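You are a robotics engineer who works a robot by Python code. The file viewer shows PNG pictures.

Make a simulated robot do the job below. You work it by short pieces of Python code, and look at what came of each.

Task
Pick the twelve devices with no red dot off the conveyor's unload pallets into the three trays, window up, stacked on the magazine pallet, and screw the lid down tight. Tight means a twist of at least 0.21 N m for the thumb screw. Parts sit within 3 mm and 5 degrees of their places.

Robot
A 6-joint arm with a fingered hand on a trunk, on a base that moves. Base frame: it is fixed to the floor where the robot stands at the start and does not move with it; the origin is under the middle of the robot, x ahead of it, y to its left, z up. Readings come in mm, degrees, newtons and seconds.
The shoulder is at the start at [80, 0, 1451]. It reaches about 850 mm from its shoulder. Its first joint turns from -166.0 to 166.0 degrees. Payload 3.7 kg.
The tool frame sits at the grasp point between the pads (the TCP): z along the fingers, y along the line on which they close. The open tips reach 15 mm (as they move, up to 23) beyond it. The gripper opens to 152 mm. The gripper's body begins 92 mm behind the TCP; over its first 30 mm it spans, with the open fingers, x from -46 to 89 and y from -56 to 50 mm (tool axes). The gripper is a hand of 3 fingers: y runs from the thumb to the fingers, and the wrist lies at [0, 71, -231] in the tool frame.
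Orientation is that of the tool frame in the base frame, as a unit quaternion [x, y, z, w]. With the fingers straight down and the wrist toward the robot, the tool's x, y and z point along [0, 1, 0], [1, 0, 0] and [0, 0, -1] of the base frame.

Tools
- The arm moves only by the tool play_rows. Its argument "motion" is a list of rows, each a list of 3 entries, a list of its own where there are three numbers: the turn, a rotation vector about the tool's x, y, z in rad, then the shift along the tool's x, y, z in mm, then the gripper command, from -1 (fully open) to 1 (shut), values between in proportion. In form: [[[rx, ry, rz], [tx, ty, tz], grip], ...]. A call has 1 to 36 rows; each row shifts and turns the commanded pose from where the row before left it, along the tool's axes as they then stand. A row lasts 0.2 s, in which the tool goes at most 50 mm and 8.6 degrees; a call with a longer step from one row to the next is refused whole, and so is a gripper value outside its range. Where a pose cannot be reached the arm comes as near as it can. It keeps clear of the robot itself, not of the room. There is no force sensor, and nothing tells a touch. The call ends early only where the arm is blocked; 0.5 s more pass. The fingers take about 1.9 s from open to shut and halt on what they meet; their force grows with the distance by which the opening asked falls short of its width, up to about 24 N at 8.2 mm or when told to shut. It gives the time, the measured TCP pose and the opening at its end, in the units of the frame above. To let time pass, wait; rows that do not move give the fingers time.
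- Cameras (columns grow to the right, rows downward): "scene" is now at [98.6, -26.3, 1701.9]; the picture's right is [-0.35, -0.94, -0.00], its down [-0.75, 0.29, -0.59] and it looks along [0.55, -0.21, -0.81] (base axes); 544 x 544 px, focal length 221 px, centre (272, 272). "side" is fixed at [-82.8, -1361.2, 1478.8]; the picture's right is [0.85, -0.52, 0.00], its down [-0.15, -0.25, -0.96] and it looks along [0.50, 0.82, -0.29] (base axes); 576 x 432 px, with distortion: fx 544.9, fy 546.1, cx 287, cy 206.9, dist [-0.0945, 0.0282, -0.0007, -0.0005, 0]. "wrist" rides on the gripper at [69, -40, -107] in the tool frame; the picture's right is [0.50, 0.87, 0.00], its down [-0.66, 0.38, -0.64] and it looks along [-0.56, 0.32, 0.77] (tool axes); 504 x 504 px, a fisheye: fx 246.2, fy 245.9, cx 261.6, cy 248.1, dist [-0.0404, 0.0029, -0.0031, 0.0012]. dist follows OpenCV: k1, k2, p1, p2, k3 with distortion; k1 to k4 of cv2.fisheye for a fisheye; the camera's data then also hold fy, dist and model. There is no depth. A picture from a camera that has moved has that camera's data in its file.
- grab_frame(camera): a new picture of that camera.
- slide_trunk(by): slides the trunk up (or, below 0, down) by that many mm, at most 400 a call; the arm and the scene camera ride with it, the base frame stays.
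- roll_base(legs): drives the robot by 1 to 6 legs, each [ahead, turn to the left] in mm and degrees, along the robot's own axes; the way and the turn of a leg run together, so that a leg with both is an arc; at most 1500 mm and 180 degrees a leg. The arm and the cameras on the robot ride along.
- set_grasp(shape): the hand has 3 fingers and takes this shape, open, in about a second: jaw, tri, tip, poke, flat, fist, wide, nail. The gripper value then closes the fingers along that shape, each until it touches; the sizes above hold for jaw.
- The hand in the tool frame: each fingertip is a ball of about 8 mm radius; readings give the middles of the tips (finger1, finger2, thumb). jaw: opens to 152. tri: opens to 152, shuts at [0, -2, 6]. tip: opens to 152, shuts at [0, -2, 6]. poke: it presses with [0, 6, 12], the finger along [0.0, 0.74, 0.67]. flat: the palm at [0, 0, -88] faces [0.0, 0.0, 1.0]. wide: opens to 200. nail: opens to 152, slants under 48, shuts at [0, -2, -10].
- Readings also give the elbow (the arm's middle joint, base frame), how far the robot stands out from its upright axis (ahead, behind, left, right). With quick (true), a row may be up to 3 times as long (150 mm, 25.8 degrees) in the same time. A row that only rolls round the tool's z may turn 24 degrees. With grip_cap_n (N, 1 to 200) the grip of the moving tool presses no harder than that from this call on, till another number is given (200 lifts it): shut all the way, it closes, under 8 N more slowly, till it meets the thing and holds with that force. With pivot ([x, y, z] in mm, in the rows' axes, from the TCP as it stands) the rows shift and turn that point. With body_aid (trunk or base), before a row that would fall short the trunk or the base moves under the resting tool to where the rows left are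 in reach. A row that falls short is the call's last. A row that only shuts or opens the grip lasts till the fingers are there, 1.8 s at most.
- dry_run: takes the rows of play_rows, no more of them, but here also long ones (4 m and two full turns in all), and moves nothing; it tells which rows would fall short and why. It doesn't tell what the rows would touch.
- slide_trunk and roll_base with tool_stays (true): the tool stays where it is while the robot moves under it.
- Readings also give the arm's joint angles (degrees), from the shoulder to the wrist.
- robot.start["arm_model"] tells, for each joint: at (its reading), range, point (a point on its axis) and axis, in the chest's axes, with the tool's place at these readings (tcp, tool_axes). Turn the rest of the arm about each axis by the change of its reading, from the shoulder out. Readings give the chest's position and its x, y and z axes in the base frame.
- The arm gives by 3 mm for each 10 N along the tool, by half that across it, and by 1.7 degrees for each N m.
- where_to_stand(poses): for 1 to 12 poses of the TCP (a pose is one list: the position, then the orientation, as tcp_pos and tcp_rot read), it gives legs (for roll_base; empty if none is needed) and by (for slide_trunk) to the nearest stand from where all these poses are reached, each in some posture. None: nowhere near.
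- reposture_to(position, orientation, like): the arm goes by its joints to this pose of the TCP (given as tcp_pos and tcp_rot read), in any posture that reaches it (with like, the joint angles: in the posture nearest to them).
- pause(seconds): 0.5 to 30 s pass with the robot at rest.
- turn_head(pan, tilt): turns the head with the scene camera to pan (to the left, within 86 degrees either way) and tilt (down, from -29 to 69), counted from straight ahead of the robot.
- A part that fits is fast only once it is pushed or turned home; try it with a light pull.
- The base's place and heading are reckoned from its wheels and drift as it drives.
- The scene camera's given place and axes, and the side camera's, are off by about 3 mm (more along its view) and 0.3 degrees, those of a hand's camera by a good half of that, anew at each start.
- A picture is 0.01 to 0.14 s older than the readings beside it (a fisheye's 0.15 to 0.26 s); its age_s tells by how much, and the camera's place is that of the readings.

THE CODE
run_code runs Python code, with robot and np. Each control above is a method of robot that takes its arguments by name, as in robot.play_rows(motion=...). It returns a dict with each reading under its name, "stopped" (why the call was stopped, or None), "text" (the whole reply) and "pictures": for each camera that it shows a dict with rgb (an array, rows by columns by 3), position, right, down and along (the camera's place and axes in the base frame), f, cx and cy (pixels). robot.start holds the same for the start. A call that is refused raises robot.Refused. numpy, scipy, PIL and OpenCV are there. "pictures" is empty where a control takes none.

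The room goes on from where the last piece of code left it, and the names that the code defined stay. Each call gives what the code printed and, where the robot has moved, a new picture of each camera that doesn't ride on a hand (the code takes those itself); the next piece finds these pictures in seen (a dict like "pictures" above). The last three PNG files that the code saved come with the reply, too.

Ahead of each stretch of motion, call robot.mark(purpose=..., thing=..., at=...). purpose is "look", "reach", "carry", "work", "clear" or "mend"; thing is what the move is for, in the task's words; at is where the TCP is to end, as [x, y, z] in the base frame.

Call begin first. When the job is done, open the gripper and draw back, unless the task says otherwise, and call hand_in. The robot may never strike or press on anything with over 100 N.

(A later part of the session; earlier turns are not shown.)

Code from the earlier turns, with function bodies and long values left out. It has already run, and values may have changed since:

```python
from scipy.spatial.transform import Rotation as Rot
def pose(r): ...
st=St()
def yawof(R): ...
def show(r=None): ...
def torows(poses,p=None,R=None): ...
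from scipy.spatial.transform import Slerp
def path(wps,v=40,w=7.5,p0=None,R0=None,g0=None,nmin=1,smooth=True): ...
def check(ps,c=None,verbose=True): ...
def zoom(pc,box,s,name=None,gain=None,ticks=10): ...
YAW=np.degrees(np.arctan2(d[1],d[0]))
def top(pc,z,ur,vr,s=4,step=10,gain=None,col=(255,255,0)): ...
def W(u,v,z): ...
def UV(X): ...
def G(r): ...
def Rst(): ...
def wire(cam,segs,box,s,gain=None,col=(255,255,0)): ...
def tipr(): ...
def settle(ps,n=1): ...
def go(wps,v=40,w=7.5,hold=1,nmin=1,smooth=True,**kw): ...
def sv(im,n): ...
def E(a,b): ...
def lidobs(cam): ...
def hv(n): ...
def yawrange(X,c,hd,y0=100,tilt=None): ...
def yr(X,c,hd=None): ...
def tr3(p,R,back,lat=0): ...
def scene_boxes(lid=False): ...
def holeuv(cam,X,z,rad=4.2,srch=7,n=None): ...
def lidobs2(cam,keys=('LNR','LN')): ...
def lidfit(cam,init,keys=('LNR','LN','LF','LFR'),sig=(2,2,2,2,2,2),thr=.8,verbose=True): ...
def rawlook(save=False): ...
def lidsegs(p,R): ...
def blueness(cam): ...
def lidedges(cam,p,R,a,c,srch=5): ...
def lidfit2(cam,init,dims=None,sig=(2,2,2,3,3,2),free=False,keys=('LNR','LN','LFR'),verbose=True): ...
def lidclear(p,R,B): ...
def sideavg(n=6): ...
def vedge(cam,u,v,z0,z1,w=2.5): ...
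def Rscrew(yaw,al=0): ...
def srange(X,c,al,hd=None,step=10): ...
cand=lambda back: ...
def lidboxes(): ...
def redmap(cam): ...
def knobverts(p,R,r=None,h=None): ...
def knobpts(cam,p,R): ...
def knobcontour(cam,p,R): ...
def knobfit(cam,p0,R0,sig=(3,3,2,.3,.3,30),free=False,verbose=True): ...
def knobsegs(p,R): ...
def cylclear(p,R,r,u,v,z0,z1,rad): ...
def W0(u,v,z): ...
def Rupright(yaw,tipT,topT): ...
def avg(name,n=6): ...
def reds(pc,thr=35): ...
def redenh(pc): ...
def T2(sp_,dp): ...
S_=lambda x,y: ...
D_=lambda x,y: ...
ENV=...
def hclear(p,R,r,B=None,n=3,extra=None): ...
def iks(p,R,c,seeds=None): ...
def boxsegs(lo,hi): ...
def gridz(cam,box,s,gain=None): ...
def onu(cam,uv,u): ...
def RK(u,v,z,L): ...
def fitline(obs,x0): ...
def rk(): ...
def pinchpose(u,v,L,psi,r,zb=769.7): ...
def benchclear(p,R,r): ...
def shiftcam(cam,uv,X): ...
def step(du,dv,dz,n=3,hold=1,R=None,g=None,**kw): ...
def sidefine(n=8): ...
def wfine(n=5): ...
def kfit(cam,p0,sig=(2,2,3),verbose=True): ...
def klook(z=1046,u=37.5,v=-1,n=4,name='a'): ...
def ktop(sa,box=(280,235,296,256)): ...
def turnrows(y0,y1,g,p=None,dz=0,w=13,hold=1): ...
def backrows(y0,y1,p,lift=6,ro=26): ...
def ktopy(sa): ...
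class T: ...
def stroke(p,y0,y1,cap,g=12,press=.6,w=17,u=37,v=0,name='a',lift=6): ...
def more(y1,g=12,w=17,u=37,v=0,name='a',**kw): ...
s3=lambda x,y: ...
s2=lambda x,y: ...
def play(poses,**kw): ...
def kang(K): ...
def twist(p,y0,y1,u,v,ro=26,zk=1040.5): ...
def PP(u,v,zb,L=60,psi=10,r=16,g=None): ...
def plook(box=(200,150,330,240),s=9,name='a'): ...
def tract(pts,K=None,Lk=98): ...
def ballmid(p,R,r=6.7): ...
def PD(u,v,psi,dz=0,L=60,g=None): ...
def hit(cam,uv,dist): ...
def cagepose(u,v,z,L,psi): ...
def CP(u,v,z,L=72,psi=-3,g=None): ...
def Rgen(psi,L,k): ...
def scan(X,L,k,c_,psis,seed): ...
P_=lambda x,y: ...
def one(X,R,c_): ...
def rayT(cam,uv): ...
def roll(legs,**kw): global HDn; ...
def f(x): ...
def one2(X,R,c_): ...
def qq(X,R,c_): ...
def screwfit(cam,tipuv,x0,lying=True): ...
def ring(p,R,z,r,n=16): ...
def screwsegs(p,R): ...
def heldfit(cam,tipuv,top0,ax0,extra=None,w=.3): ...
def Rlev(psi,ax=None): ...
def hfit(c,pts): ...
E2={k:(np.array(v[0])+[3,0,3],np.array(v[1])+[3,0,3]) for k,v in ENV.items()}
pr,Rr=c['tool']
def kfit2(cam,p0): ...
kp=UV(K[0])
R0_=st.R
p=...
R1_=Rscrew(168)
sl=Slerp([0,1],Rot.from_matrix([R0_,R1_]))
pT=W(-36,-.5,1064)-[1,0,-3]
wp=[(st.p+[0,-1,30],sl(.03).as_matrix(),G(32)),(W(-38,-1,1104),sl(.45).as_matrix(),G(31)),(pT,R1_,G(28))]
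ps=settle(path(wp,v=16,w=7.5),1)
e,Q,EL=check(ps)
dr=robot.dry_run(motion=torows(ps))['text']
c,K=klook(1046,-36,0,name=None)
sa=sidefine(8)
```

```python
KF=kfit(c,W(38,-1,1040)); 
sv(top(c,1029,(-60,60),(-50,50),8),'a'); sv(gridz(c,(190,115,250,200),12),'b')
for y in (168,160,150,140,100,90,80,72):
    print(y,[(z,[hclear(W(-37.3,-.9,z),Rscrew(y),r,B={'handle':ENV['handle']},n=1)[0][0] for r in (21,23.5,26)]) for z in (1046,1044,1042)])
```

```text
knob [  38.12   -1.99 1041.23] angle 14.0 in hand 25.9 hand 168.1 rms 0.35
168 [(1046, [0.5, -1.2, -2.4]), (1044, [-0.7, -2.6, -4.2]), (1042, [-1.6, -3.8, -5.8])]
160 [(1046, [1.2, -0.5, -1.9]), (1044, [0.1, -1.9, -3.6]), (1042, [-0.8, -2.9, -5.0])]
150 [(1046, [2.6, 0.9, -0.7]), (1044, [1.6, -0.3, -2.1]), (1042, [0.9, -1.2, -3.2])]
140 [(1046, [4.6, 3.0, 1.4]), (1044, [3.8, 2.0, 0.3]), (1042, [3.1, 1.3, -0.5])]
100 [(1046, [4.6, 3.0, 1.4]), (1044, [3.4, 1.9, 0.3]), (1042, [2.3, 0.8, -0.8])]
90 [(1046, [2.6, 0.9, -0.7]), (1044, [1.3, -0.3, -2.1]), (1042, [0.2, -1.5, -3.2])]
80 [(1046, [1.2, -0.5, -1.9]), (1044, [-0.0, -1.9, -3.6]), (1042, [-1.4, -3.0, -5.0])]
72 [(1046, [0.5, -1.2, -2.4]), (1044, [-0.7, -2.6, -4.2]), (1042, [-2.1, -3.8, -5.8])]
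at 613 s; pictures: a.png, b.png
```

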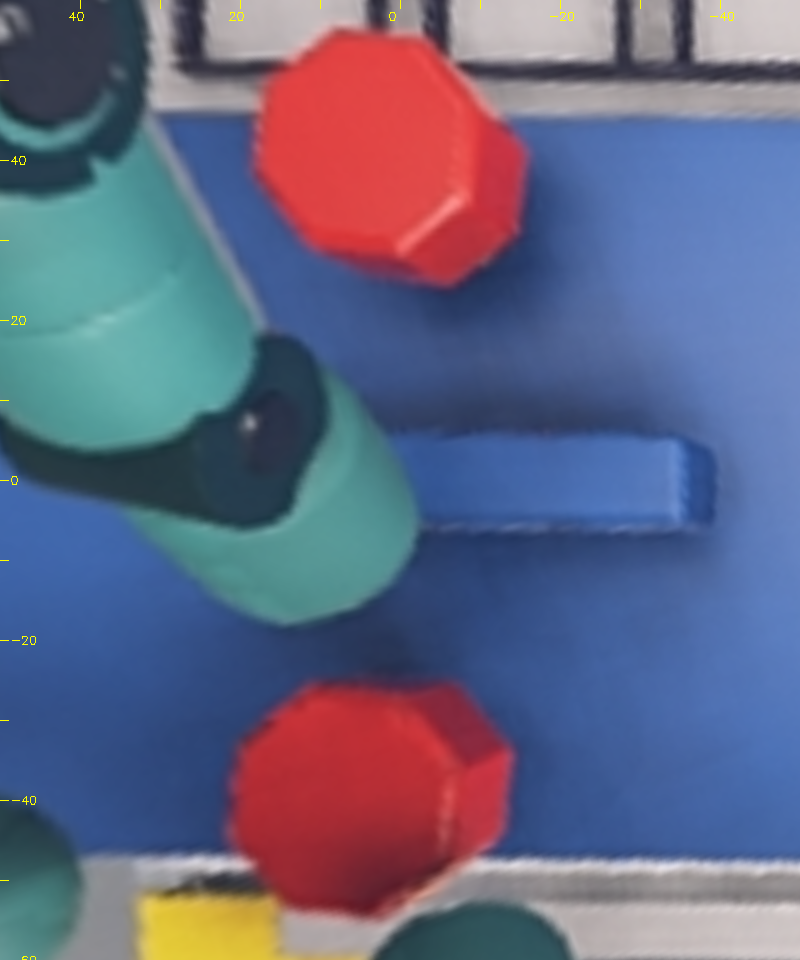

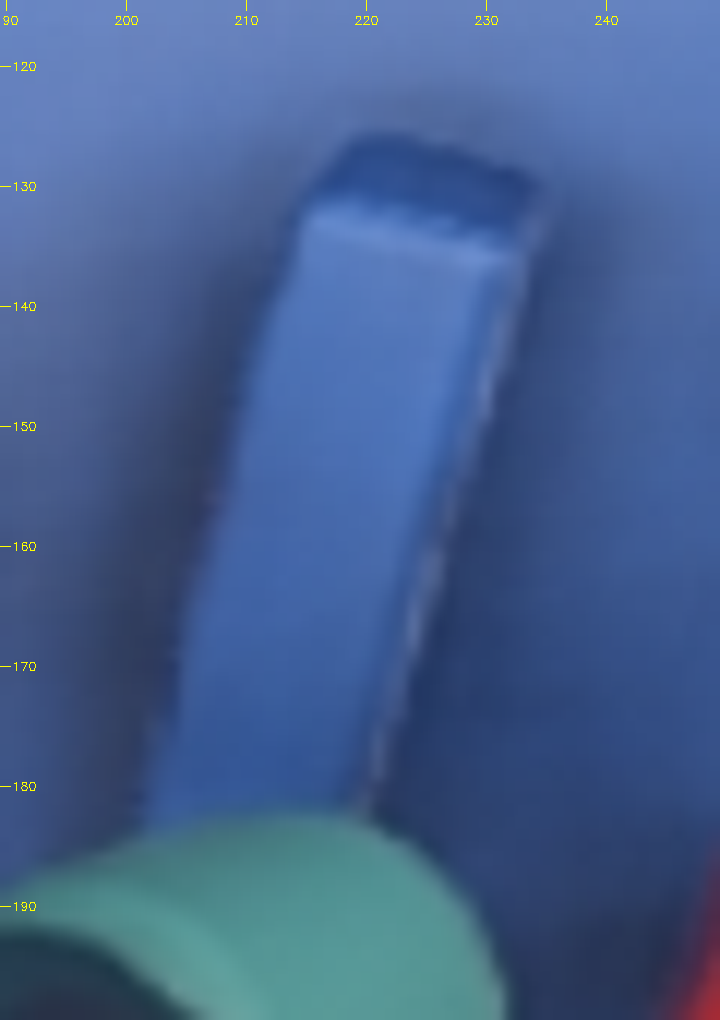

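```python
ENV['handle']=([-5.8,-35.5,1011],[6,35.5,1029.5])
T.y=162; T.ang=kang(K); T.tot=0; T.z=1045; T.open=True
UN,VN=-37.3,-.9
pN=W(UN,VN,1046.5)-[1.6,2.8,-3.1]
go([(pN+[0,0,8],Rscrew(164),G(26)),(pN,Rscrew(162),G(25))],v=7,hold=0)
c,K=klook(1045,UN,VN,name='b'); T.ang=kang(K); T.z=K[0][2]
off=Rst().T@(K[0]-c['tool'][0]); assert np.linalg.norm(off[:2])<2.5
robot.mark(purpose='work',thing='near thumb screw, clockwise',at=W(UN,VN,1043).tolist())
s_=stroke(pN,162,78,14,press=.3,u=UN,v=VN)
```

```text
rows 4 maxerr 0.0 qmin [  -1.   31.    0.   84.  -13.  -79. -166.] qmax [  -0.   32.    0.   86.  -10.  -77. -161.] lowest elbow [  98. -366. 1202.]
t 614.7 tcp [ 415.7 -401.4 1046.5] yaw 157.3 z [ 0. -0. -1.] err [ 0.94  4.04 -3.1 ] [-0.25 -0.03  0.45] gap 31.9 stop None
  q [-1.0, 31.0, 0.0, 83.5, -13.5, -76.7, -161.0] chest [-188.9, -352.0, 1475.7] tips [[21.2, 12.3, 5.9], [-21.2, 12.1, 6.5], [0.2, -23.8, 6.2]]
w267
knob [ -38.63    0.28 1043.69] angle 17.0 in hand 34.5 hand 162.5 rms 0.43
knob-tcp [-0.56  0.01 -2.81] tcp [ -38.07    0.27 1046.5 ]
t 617.8 err [ 0.1  3.4 -4.6] [-0.44  0.18  0.34] gap 23.2 tips [[16.2, 9.6, 5.7], [-17.7, 10.7, 4.8], [-0.9, -17.3, 5.0]]
w268
knob [ -40.3     0.07 1044.71] angle 22.7 in hand 34.3 hand 78.3 rms 0.45
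knob-tcp [-1.48  0.46  0.01] tcp [ -38.81   -0.4  1044.7 ]
   slip -0.3 total 84
at 618 s; pictures: scene, side, b.png, a.png
```

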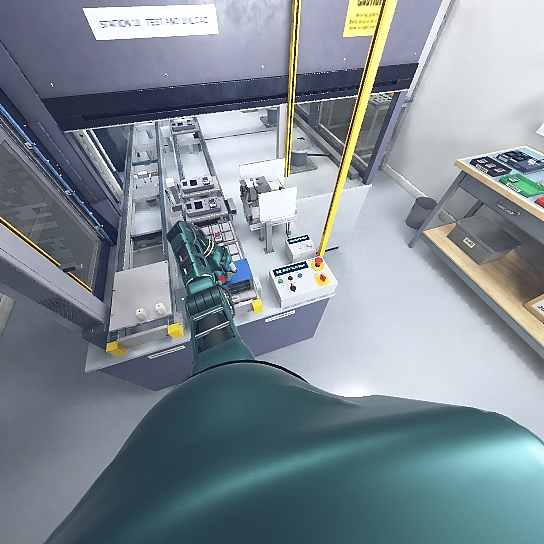

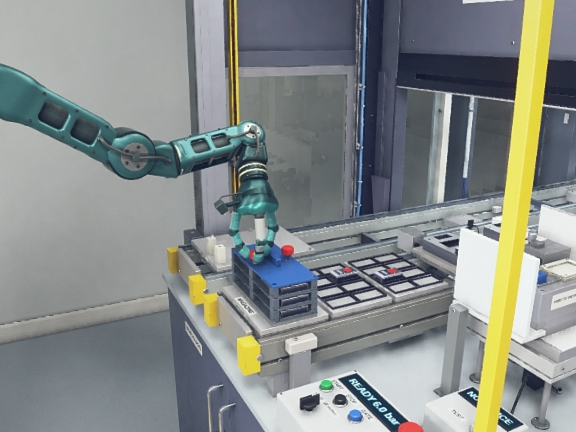

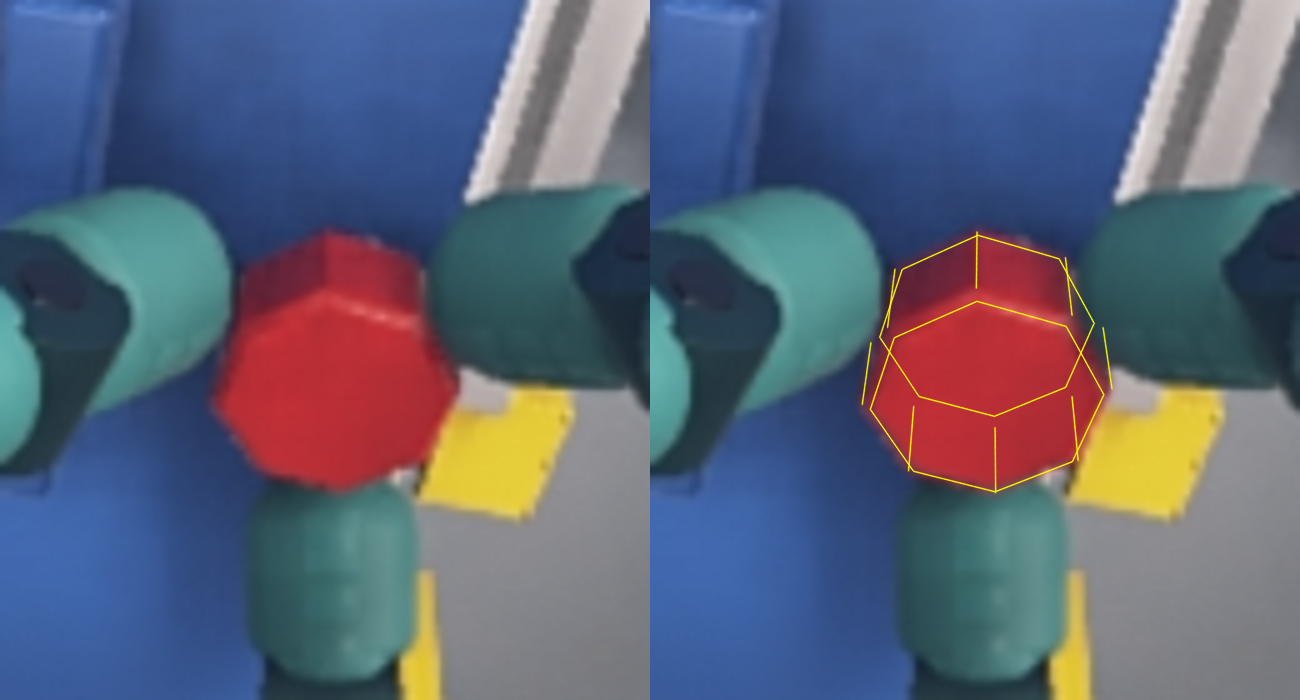

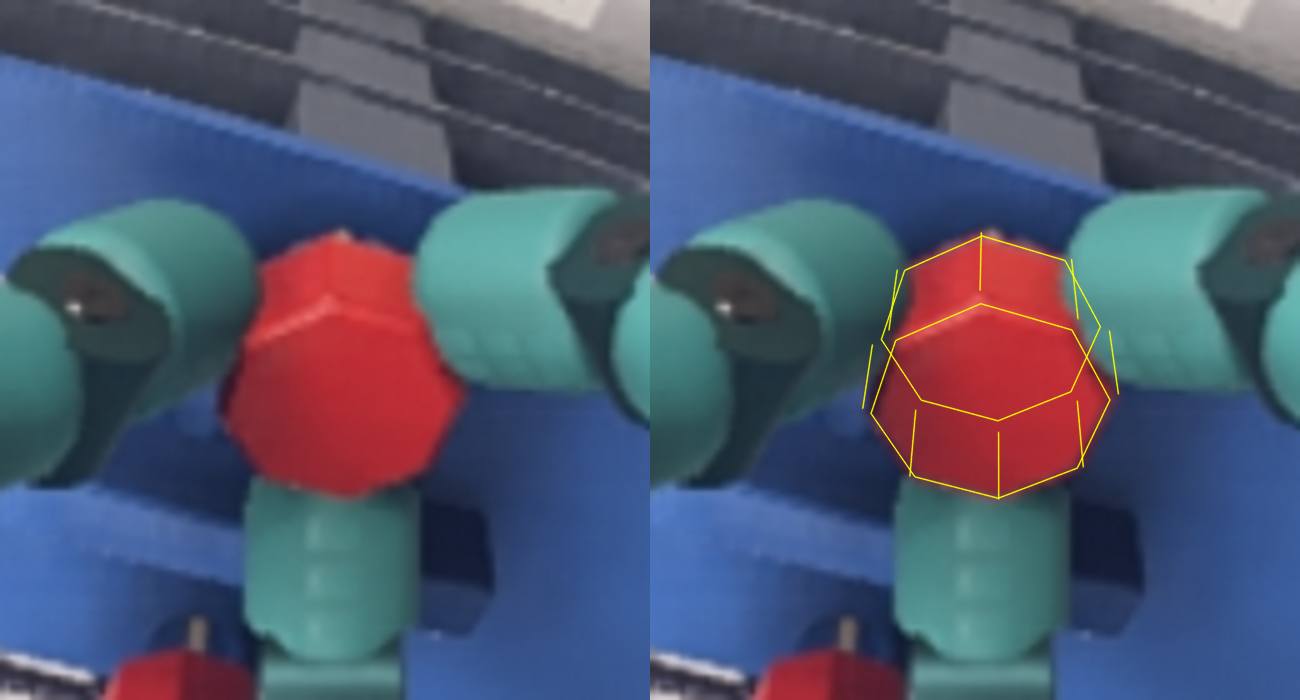

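```python
def stroke2(p,y0,y1,cap=14,g=12,press=.3,sag=1.0,w=17,name='a',lift=5):
    pz=lambda y:p+[0,0,sag*(162-y)/84]
    n=int(np.ceil((y0-T.y-10)/22)); ya=T.y
    rows=[(st.p,st.R,G(24.5)),(pz(ya)+[0,0,lift],Rscrew(ya+5),G(26))]
    rows+=[(pz(y)+[0,0,lift],Rscrew(y),G(26)) for y in np.linspace(ya+5,y0-5,n+1)[1:]]
    rows+=[(pz(y0)+[0,0,.5],Rscrew(y0),G(24)),(pz(y0),Rscrew(y0),G(g)),(pz(y0),Rscrew(y0),G(g))]
    m=int(np.ceil((y0-7-y1-6)/w))
    rows+=[(pz(y)-[0,0,press],Rscrew(y),G(g)) for y in list(np.linspace(y0-7,y1+6,m+1))+[y1]]
    r=play(rows,grip_cap_n=cap); T.y=y1; T.open=False
    pr,Rr=pose(st.r); print('t',r['time_s'],'err',(pr-st.p).round(1),np.degrees(Rot.from_matrix(Rr@st.R.T).as_rotvec()).round(2),'gap',r['finger_gap'],'r',np.linalg.norm(np.array(r['fingertips'])[:,:2],axis=1).round(1))
    c,K=klook(T.z,-39,0,name=name); a=kang(K); slip=(a-(T.ang-(y0-y1))+22.5)%45-22.5
    T.ang=a; T.tot+=y0-y1-slip; T.z=K[0][2]; T.dz=K[0][2]-c['tool'][0][2]; print('   slip %.1f total %.0f'%(slip,T.tot)); return slip
for i in range(3):
    s_=stroke2(pN,164,76,sag=.6)
    if abs(s_)>8: break
sa=sidefine(8); sv(zoom(sa,(220,200,320,300),9),'c')
```

```text
t 622.9 err [-0.1  4.1 -2.5] [-0.66  0.23  0.14] gap 31.7 r [19.8 20.2 17.7]
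w269
knob [ -40.46    1.37 1045.22] angle 23.6 in hand 37.5 hand 76.1 rms 0.47
knob-tcp [-1.38  1.09 -2.18] tcp [ -39.08    0.28 1047.4 ]
   slip -1.1 total 173
t 627.1 err [-0.1  4.3 -2.5] [-0.66  0.23  0.02] gap 27.5 r [17.7 20.  18.8]
w270
knob [ -40.11    1.25 1044.56] angle 27.9 in hand 41.9 hand 76.0 rms 0.47
knob-tcp [-1.01  0.77 -2.84] tcp [ -39.09    0.48 1047.4 ]
   slip 2.3 total 259
t 632.0 err [-0.6  3.6 -2.5] [-0.55  0.21  0.02] gap 25.6 r [19.3 20.  18.1]
w271
knob [ -40.15    1.32 1044.05] angle 32.0 in hand 1.0 hand 76.0 rms 0.46
knob-tcp [-0.62  1.58 -3.35] tcp [ -39.53   -0.26 1047.4 ]
   slip 2.1 total 345
at 632 s; pictures: scene, side, a.png, c.png
```

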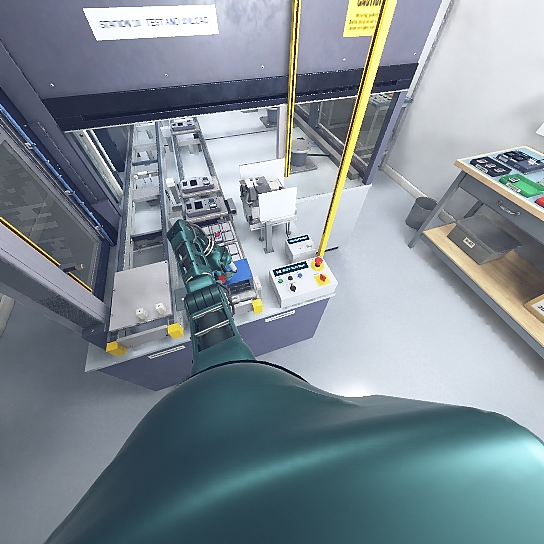

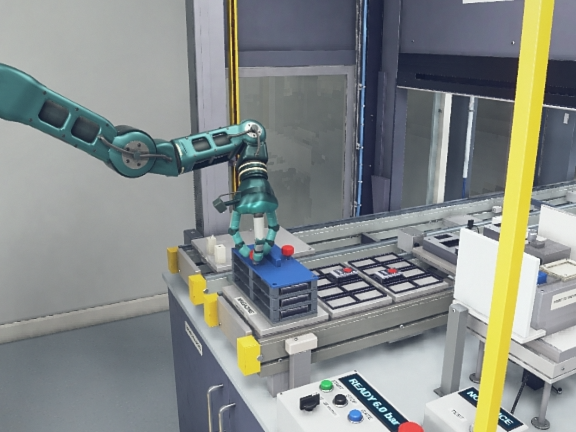

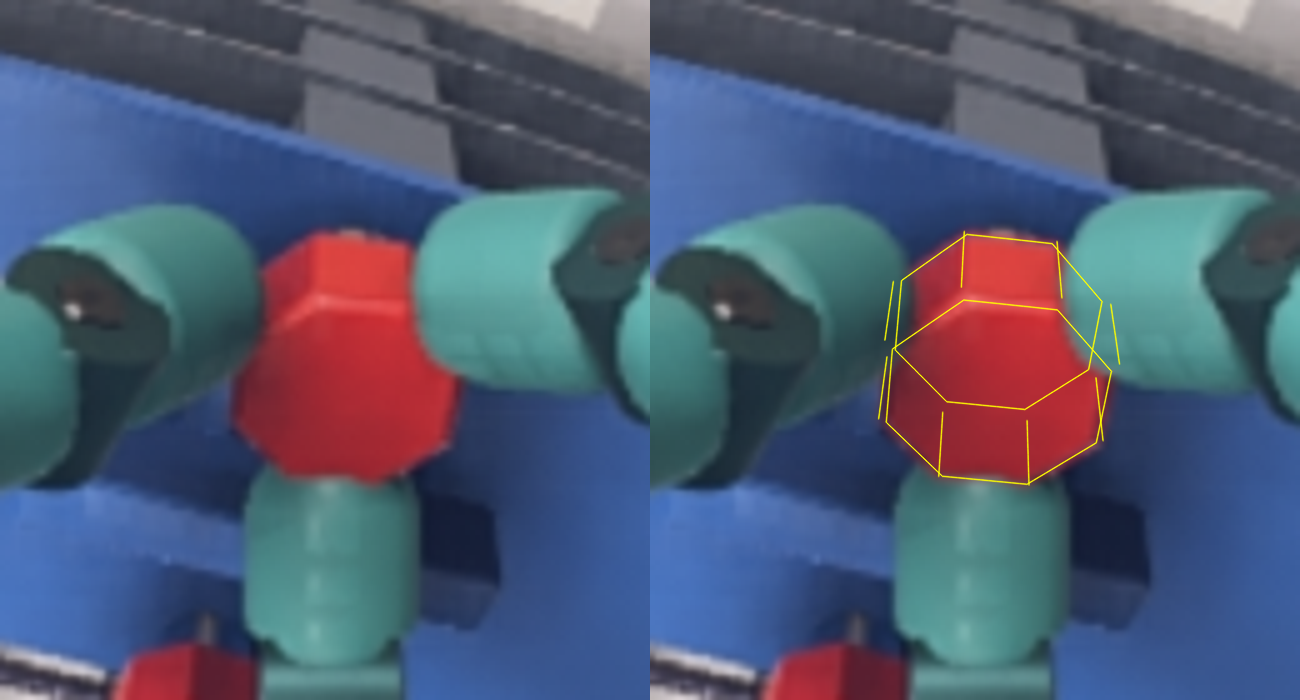

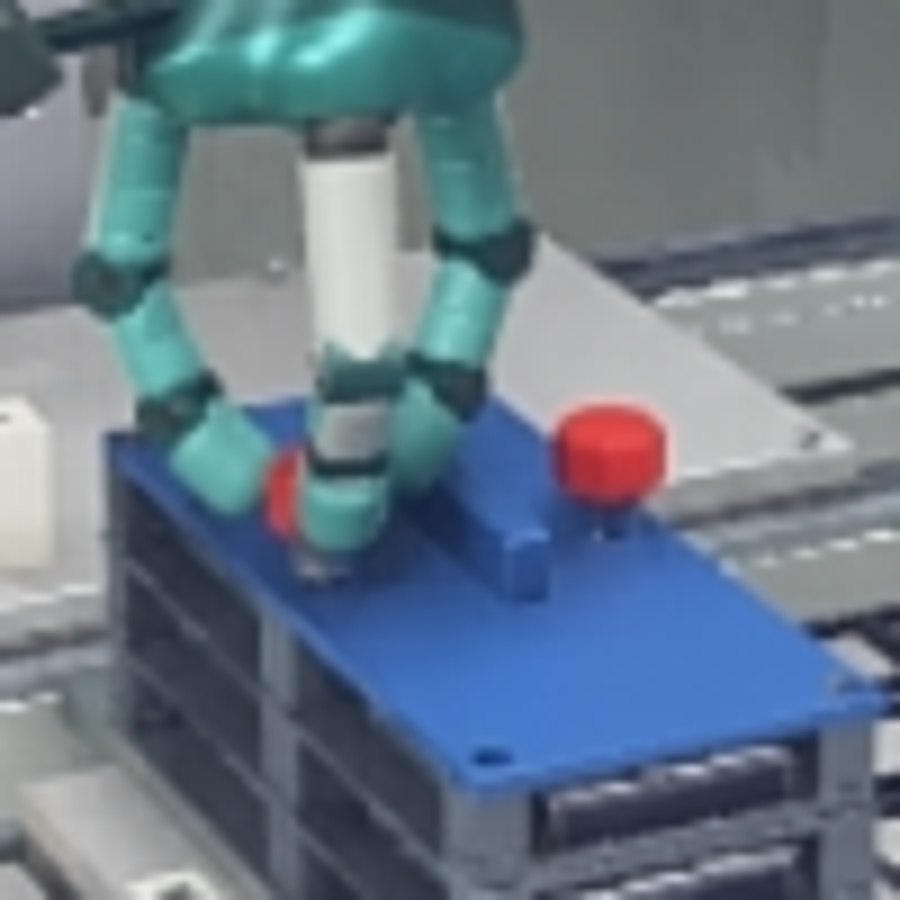

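```python
pN=pN-[0,0,1.0]
for i in range(5):
    s_=stroke2(pN,162,77,sag=0)
    if abs(s_)>8: break
    pN=pN+[0,0,np.clip(.5*(T.dz+2.0)-.2,-.8,0)]
sa=sidefine(8); sv(zoom(sa,(220,200,320,300),9),'c')
```

```text
t 637.0 err [ 0.1  2.5 -2.4] [-0.43  0.19  0.3 ] gap 25.3 r [19.3 20.  18.1]
w272
knob [ -39.55    0.2  1044.48] angle 38.3 in hand 6.0 hand 77.3 rms 0.45
knob-tcp [-0.81  1.49 -1.42] tcp [ -38.73   -1.29 1045.9 ]
   slip 1.2 total 429
t 642.1 err [-0.4  2.8 -1.9] [-0.43  0.19  0.08] gap 25.8 r [18.9 20.  16.4]
w273
knob [ -39.53    0.3  1044.14] angle 44.5 in hand 12.4 hand 77.1 rms 0.45
knob-tcp [-0.27  1.33 -2.26] tcp [ -39.26   -1.04 1046.4 ]
   slip 1.2 total 512
t 647.1 err [-0.4  4.3 -2.9] [-0.83 -0.1   0.19] gap 25.4 r [19.6 20.  18. ]
w274
knob [ -39.78    1.14 1043.46] angle 1.4 in hand 14.2 hand 77.2 rms 0.45
knob-tcp [-0.39  0.68 -1.64] tcp [ -39.39    0.45 1045.1 ]
   slip -3.0 total 601
t 652.2 err [ 0.   4.5 -3. ] [-0.43  0.19  0.08] gap 24.6 r [19.6 20.  18. ]
w275
knob [ -39.96    0.66 1043.64] angle 6.0 in hand 18.9 hand 77.1 rms 0.43
knob-tcp [-0.95 -0.03 -1.26] tcp [ -39.01    0.69 1044.9 ]
   slip -0.4 total 686
t 657.5 err [-0.2  4.4 -2.1] [-0.57  0.09  0.08] gap 25.6 r [19.6 20.  18. ]
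w276
knob [ -40.55    1.42 1043.03] angle 11.9 in hand 24.9 hand 77.1 rms 0.45
knob-tcp [-1.35  0.85 -2.77] tcp [ -39.2     0.57 1045.8 ]
   slip 0.9 total 770
at 657 s; pictures: scene, side, a.png, c.png
```

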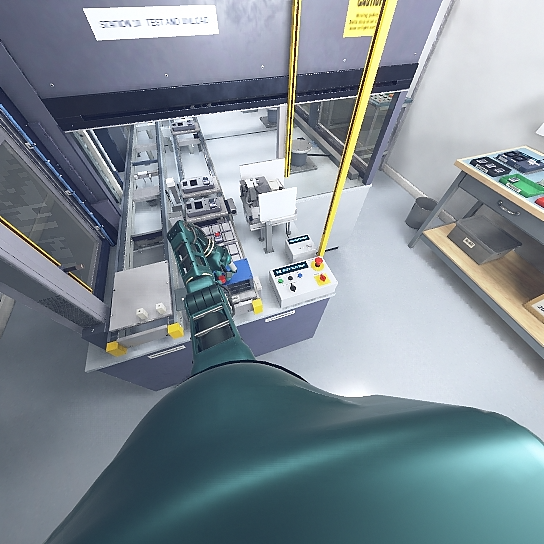

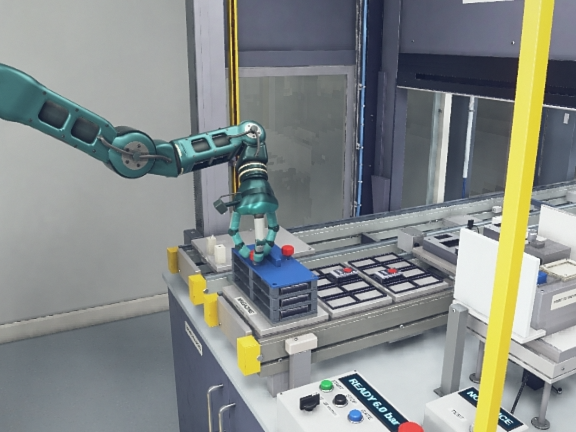

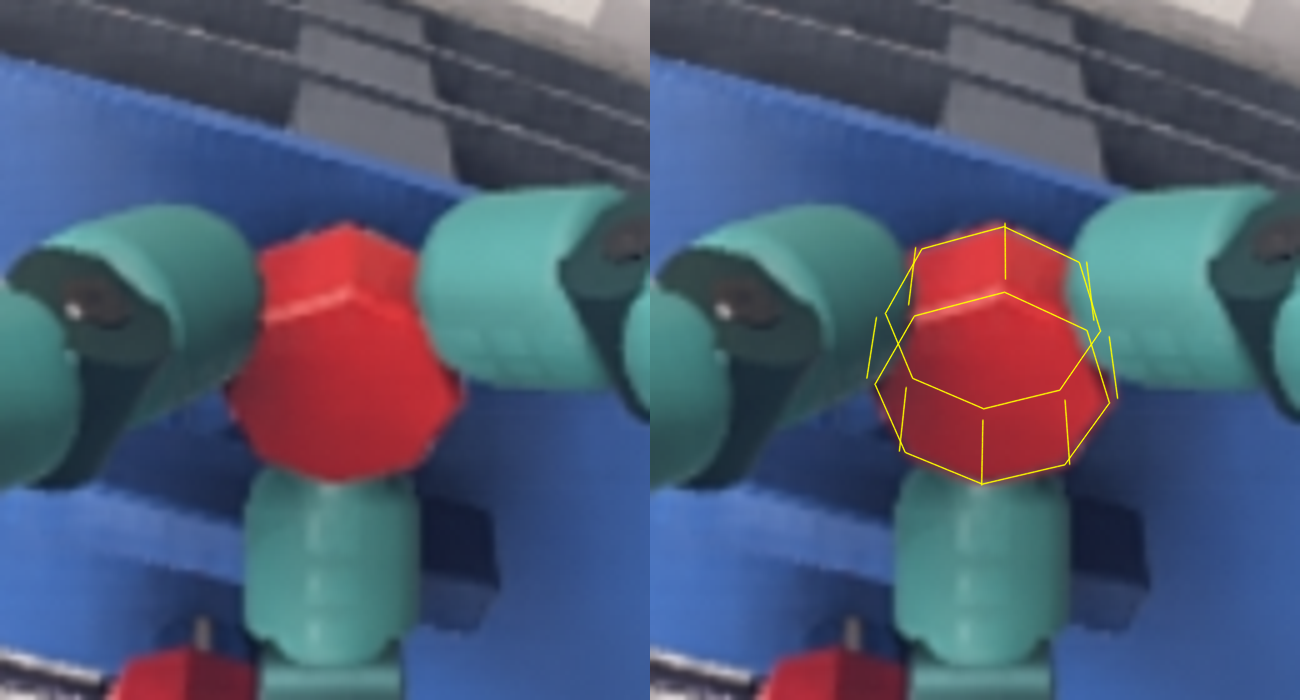

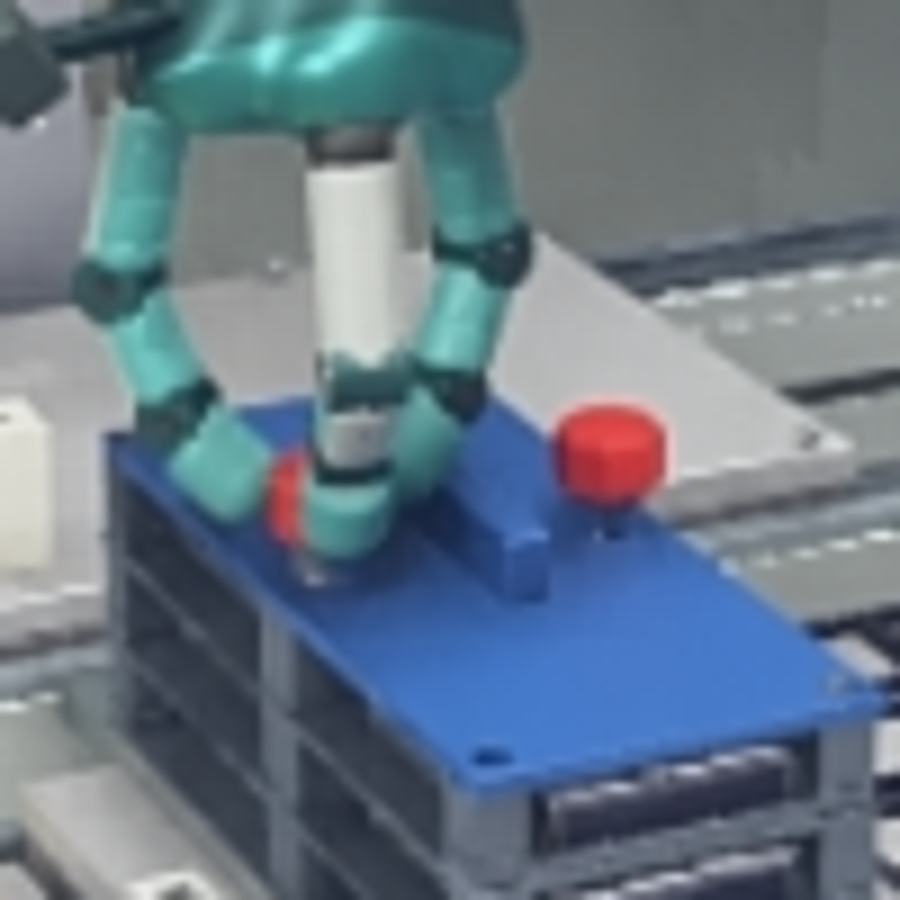

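```python
for i in range(6):
    s_=stroke2(pN,158,80,sag=0)
    if abs(s_)>7: break
    pN=pN+[0,0,np.clip(.5*(T.dz+2.0)-.2,-.8,0)]
sa=sidefine(8); sv(zoom(sa,(220,200,320,300),9),'c')
```

```text
t 662.3 err [ 0.1  2.9 -1.8] [-0.6  -0.15 -0.04] gap 26.2 r [19.6 18.7 18. ]
w277
knob [ -40.91   -0.7  1044.85] angle 25.0 in hand 35.0 hand 80.0 rms 0.45
knob-tcp [-2.14  0.19 -0.75] tcp [ -38.77   -0.9  1045.6 ]
   slip 1.0 total 847
t 667.0 err [-1.   3.7 -2.9] [-0.58 -0.04  0.32] gap 23.5 r [19.  18.5 18.6]
w278
knob [ -41.09    0.16 1043.54] angle 40.9 in hand 5.6 hand 80.3 rms 0.46
knob-tcp [-1.15  0.36 -0.96] tcp [ -39.94   -0.2  1044.5 ]
   slip 3.9 total 921
t 671.9 err [-1.2  3.8 -2.4] [-0.58 -0.04 -0.04] gap 26.7 r [19.1 19.4 18.1]
w279
knob [ -41.05    0.24 1043.09] angle 6.3 in hand 16.4 hand 80.0 rms 0.45
knob-tcp [-0.91  0.35 -1.91] tcp [ -40.15   -0.12 1045.  ]
   slip -1.6 total 1001
t 676.8 err [ 0.3  3.2 -2.6] [-0.71 -0.14 -0.04] gap 27.0 r [19.1 19.4 16.7]
w280
knob [ -39.62    1.   1042.31] angle 19.8 in hand 29.9 hand 80.0 rms 0.46
knob-tcp [-1.02  1.57 -2.29] tcp [ -38.6    -0.58 1044.6 ]
   slip 1.5 total 1077
t 681.8 err [ 0.8  3.5 -2.1] [-0.42  0.29 -0.04] gap 26.4 r [19.1 18.9 18. ]
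w281
knob [ -39.98    0.85 1042.51] angle 30.8 in hand 40.8 hand 80.0 rms 0.46
knob-tcp [-1.86  1.08 -2.29] tcp [ -38.13   -0.24 1044.8 ]
   slip -1.1 total 1156
t 686.6 err [-0.5  2.5 -1.5] [-0.33  0.16  0.32] gap 25.1 r [18.1 19.6 18. ]
w282
knob [ -39.93   -0.59 1043.13] angle 44.9 in hand 9.6 hand 80.3 rms 0.46
knob-tcp [-0.59  0.75 -1.87] tcp [ -39.33   -1.35 1045.  ]
   slip 2.2 total 1232
at 687 s; pictures: scene, side, a.png, c.png
```

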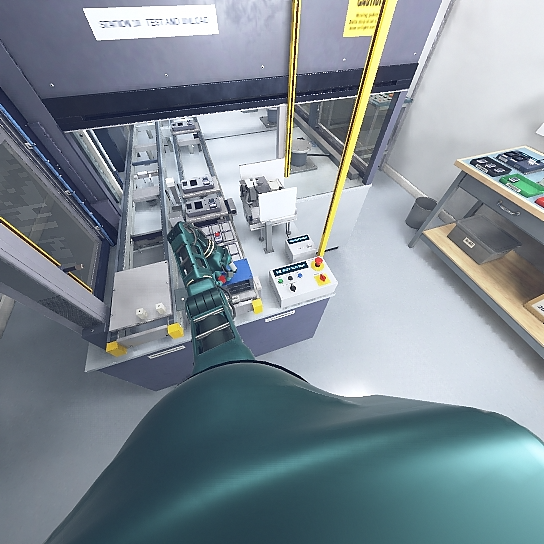

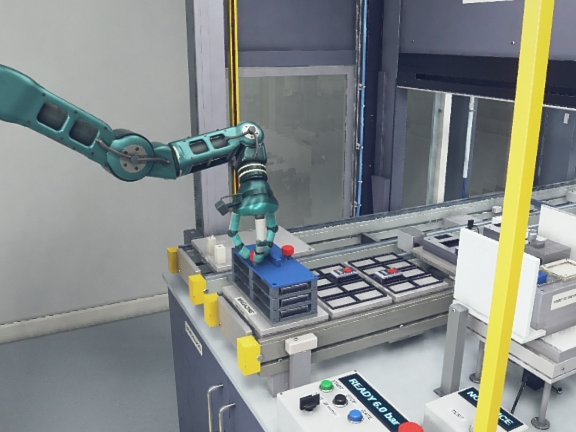

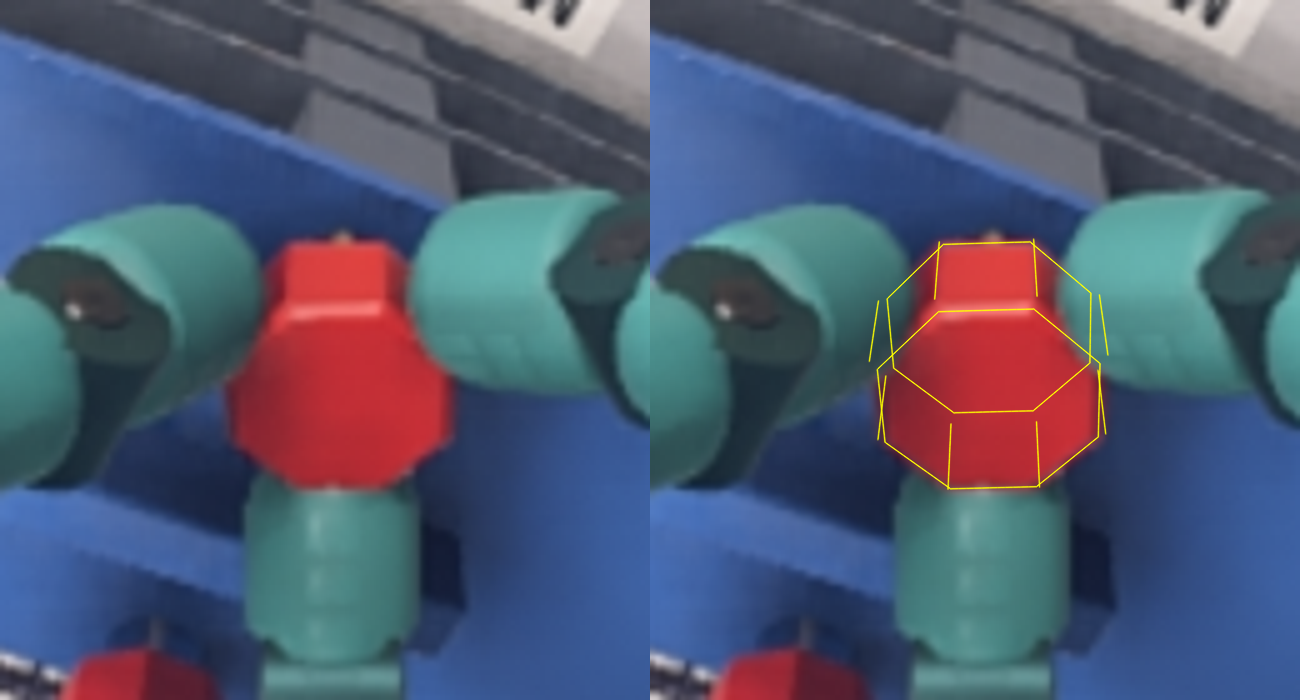

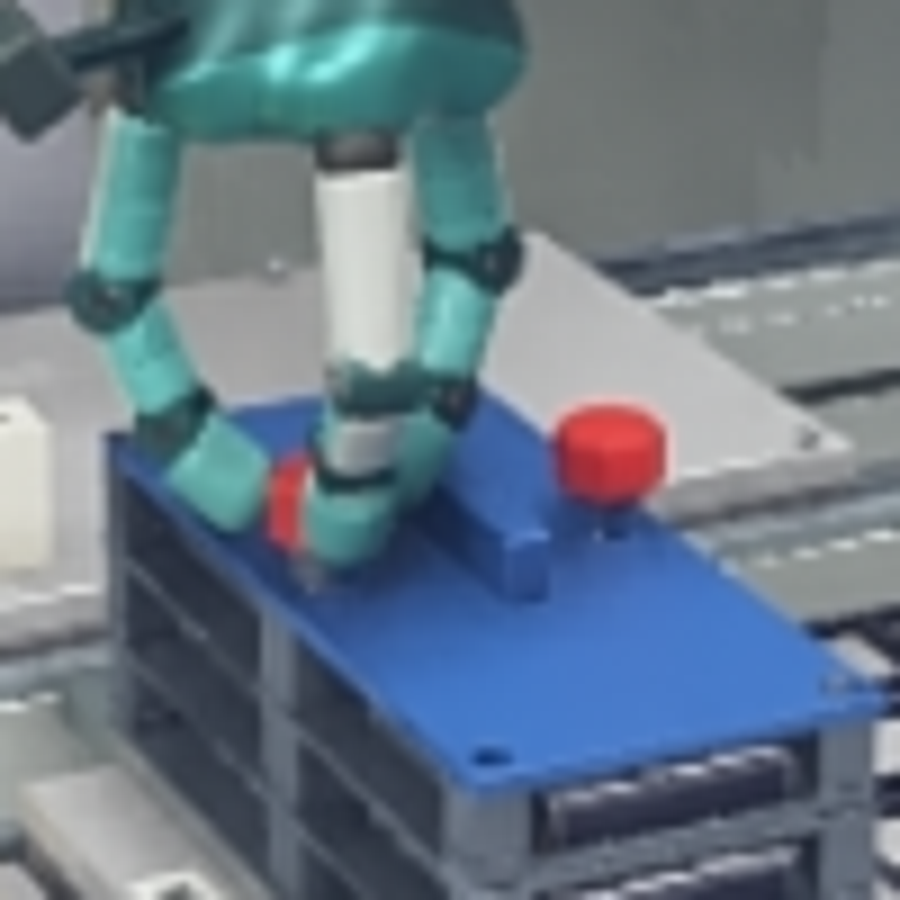

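```python
pN=pN-[0,0,.6]
for i in range(5):
    s_=stroke2(pN,156,82,sag=0)
    if abs(s_)>6: break
    pN=pN+[0,0,np.clip(.5*(T.dz+1.8)-.2,-.8,-.1)]
sa=sidefine(8); sv(zoom(sa,(220,200,320,300),9),'c')
```

```text
t 691.3 err [ 0.9  2.8 -3.2] [-0.32  0.27  0.16] gap 26.0 r [19.6 19.6 16.3]
w283
knob [ -39.75   -0.04 1040.9 ] angle 16.7 in hand 24.5 hand 82.2 rms 0.45
knob-tcp [-1.78  0.89 -1.7 ] tcp [ -37.96   -0.92 1042.6 ]
   slip 0.8 total 1305
t 695.9 err [ 0.4  2.3 -1.7] [-0.7  -0.04  0.05] gap 24.3 r [20.  19.6 17.9]
w284
knob [ -39.86   -0.51 1043.13] angle 33.3 in hand 41.2 hand 82.0 rms 0.46
knob-tcp [-1.44  0.96 -0.77] tcp [ -38.42   -1.47 1043.9 ]
   slip 0.5 total 1379
t 700.7 err [-0.3  3.3 -1. ] [-0.1   0.13  0.16] gap 28.6 r [20.5 19.6 18.1]
w285
knob [ -40.14   -0.46 1042.27] angle 4.6 in hand 12.4 hand 82.2 rms 0.47
knob-tcp [-0.93  0.07 -2.23] tcp [ -39.2    -0.53 1044.5 ]
   slip 0.3 total 1452
t 705.0 err [ 1.3  3.3 -2.3] [-0.46  0.05  0.16] gap 25.2 r [20.5 18.8 17.1]
w286
knob [ -39.71    0.83 1041.62] angle 25.3 in hand 33.1 hand 82.2 rms 0.45
knob-tcp [-2.1   1.22 -1.18] tcp [ -37.61   -0.39 1042.8 ]
   slip 4.7 total 1522
t 709.7 err [ 0.   3.6 -1.5] [-0.34  0.04  0.62] gap 25.7 r [18.3 19.5 17.1]
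w287
knob [ -39.61    0.79 1041.85] angle 8.1 in hand 15.5 hand 82.6 rms 0.45
knob-tcp [-0.68  1.   -1.65] tcp [ -38.93   -0.21 1043.5 ]
   slip 11.8 total 1584
at 710 s; pictures: scene, side, a.png, c.png
```

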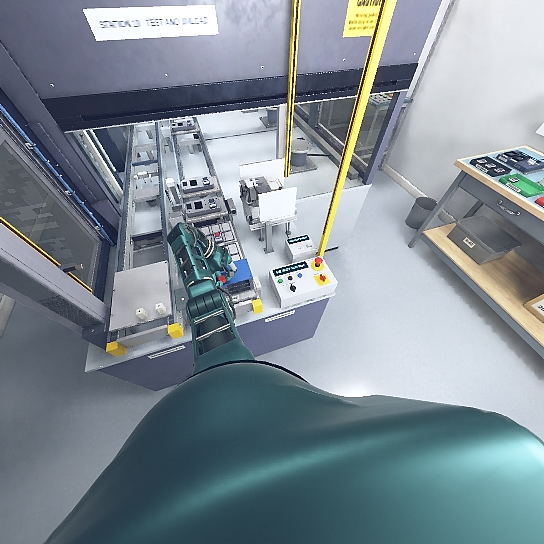

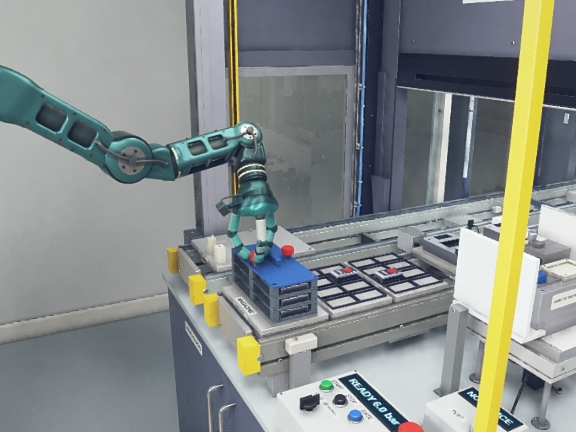

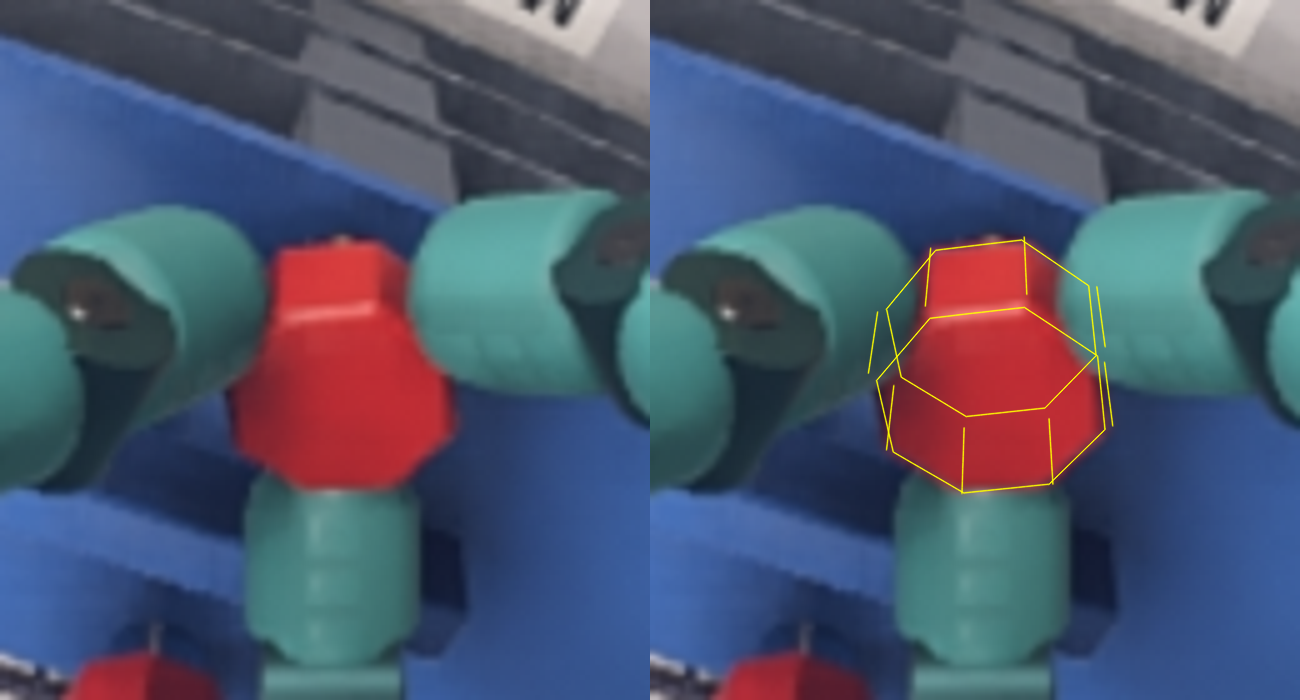

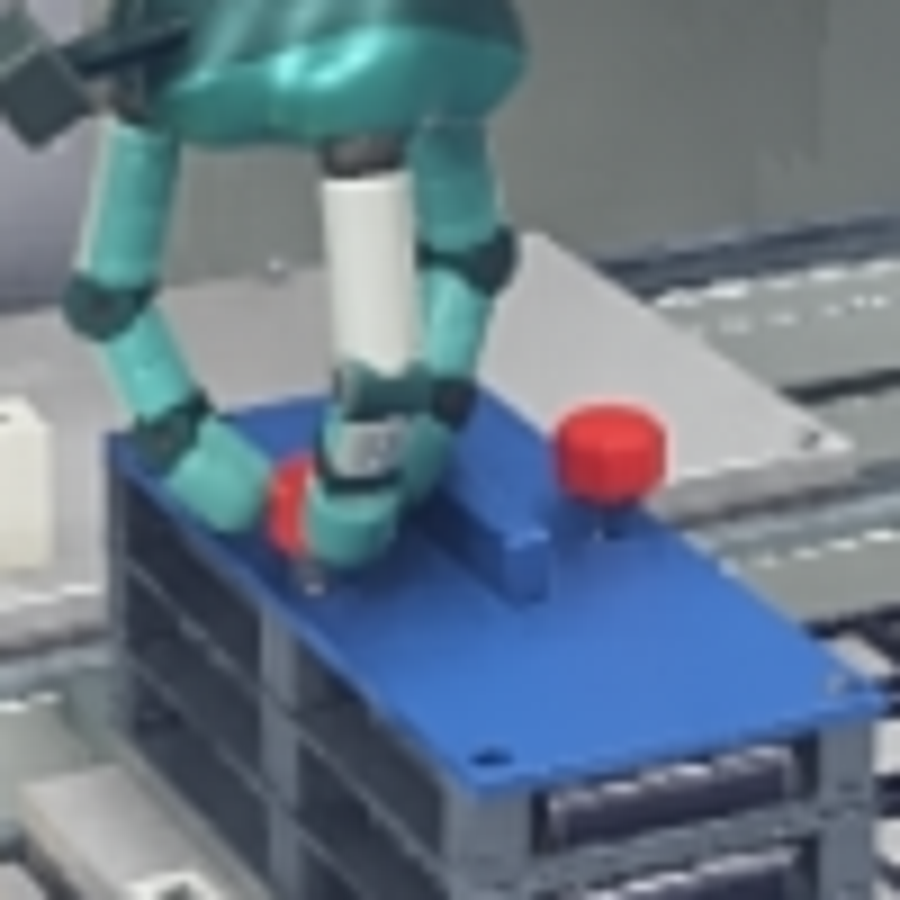

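```python
r1=play([(st.p,st.R,G(25))]); print('free yaw err %.2f'%(yawof(pose(r1)[1])-YAW-T.y))
c,K=klook(1041,-39,0,name=None); T.ang=kang(K)
pTw=np.r_[pN[:2],1044.2]
print([hclear(W(-39,0,1041.3),Rscrew(y),r,n=1,B={'handle':ENV['handle']})[0][0] for y in (135,105) for r in (21,26)])
robot.mark(purpose='work',thing='near thumb screw, final tightening',at=W(-39,0,1041.5).tolist())
d=twist(pTw,135,106,-39,0,ro=27,zk=1041)
```

```text
free yaw err 0.16
w288
knob [ -38.85    0.82 1042.29] angle 6.7 in hand 14.6 hand 82.2 rms 0.37
knob-tcp [-2.67 -0.72 -0.31] tcp [ -36.18    1.55 1042.6 ]
[6.4, 3.1, 5.4, 2.6]
t 717.6 yaw err loaded 0.61 free 0.04 gap 22.3 [[14.7, 9.1, 5.9], [-17.7, 10.3, 6.4], [-0.2, -17.1, 4.9]] [ -39.16    0.07 1039.7 ]
w289
knob [ -40.02   -0.6  1043.05] angle 30.2 in hand 14.1 hand 106.0 rms 0.31
knob-tcp [-2.51 -1.33  1.55] tcp [ -37.51    0.72 1041.5 ]
knob turned 21.6 of 29
at 718 s; pictures: scene, side, a.png
```

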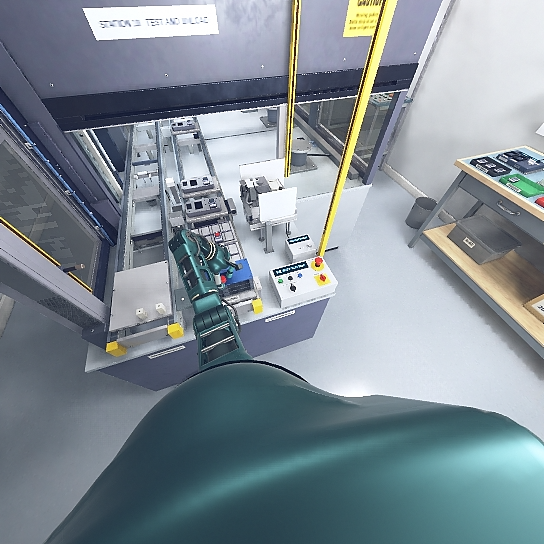

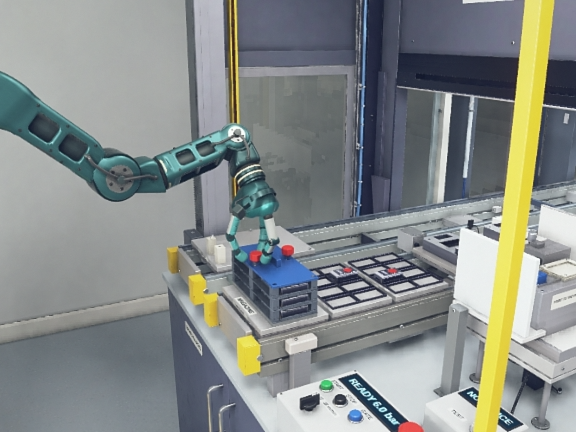

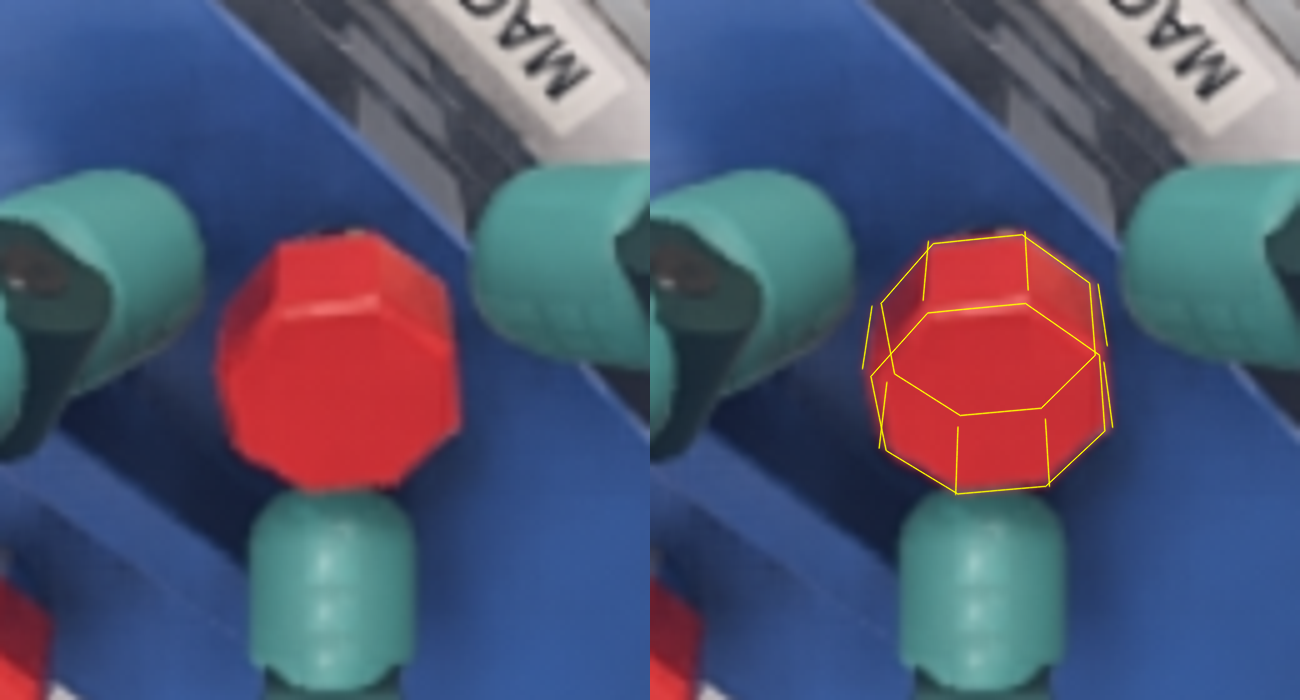

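```python
d=twist(pTw+[0,0,.5],135,106,-39,0,ro=27,zk=1041.5)
```

```text
t 722.4 yaw err loaded 0.73 free 0.27 gap 20.9 [[17.8, 9.6, 6.0], [-15.3, 9.4, 5.8], [0.4, -16.9, 5.2]] [ -36.84   -2.23 1040.3 ]
w290
knob [ -40.3    -0.33 1043.92] angle 11.2 in hand 40.0 hand 106.3 rms 0.37
knob-tcp [-2.16 -1.4   0.52] tcp [ -38.14    1.07 1043.4 ]
knob turned 18.9 of 29
at 722 s; pictures: scene, side, a.png
```

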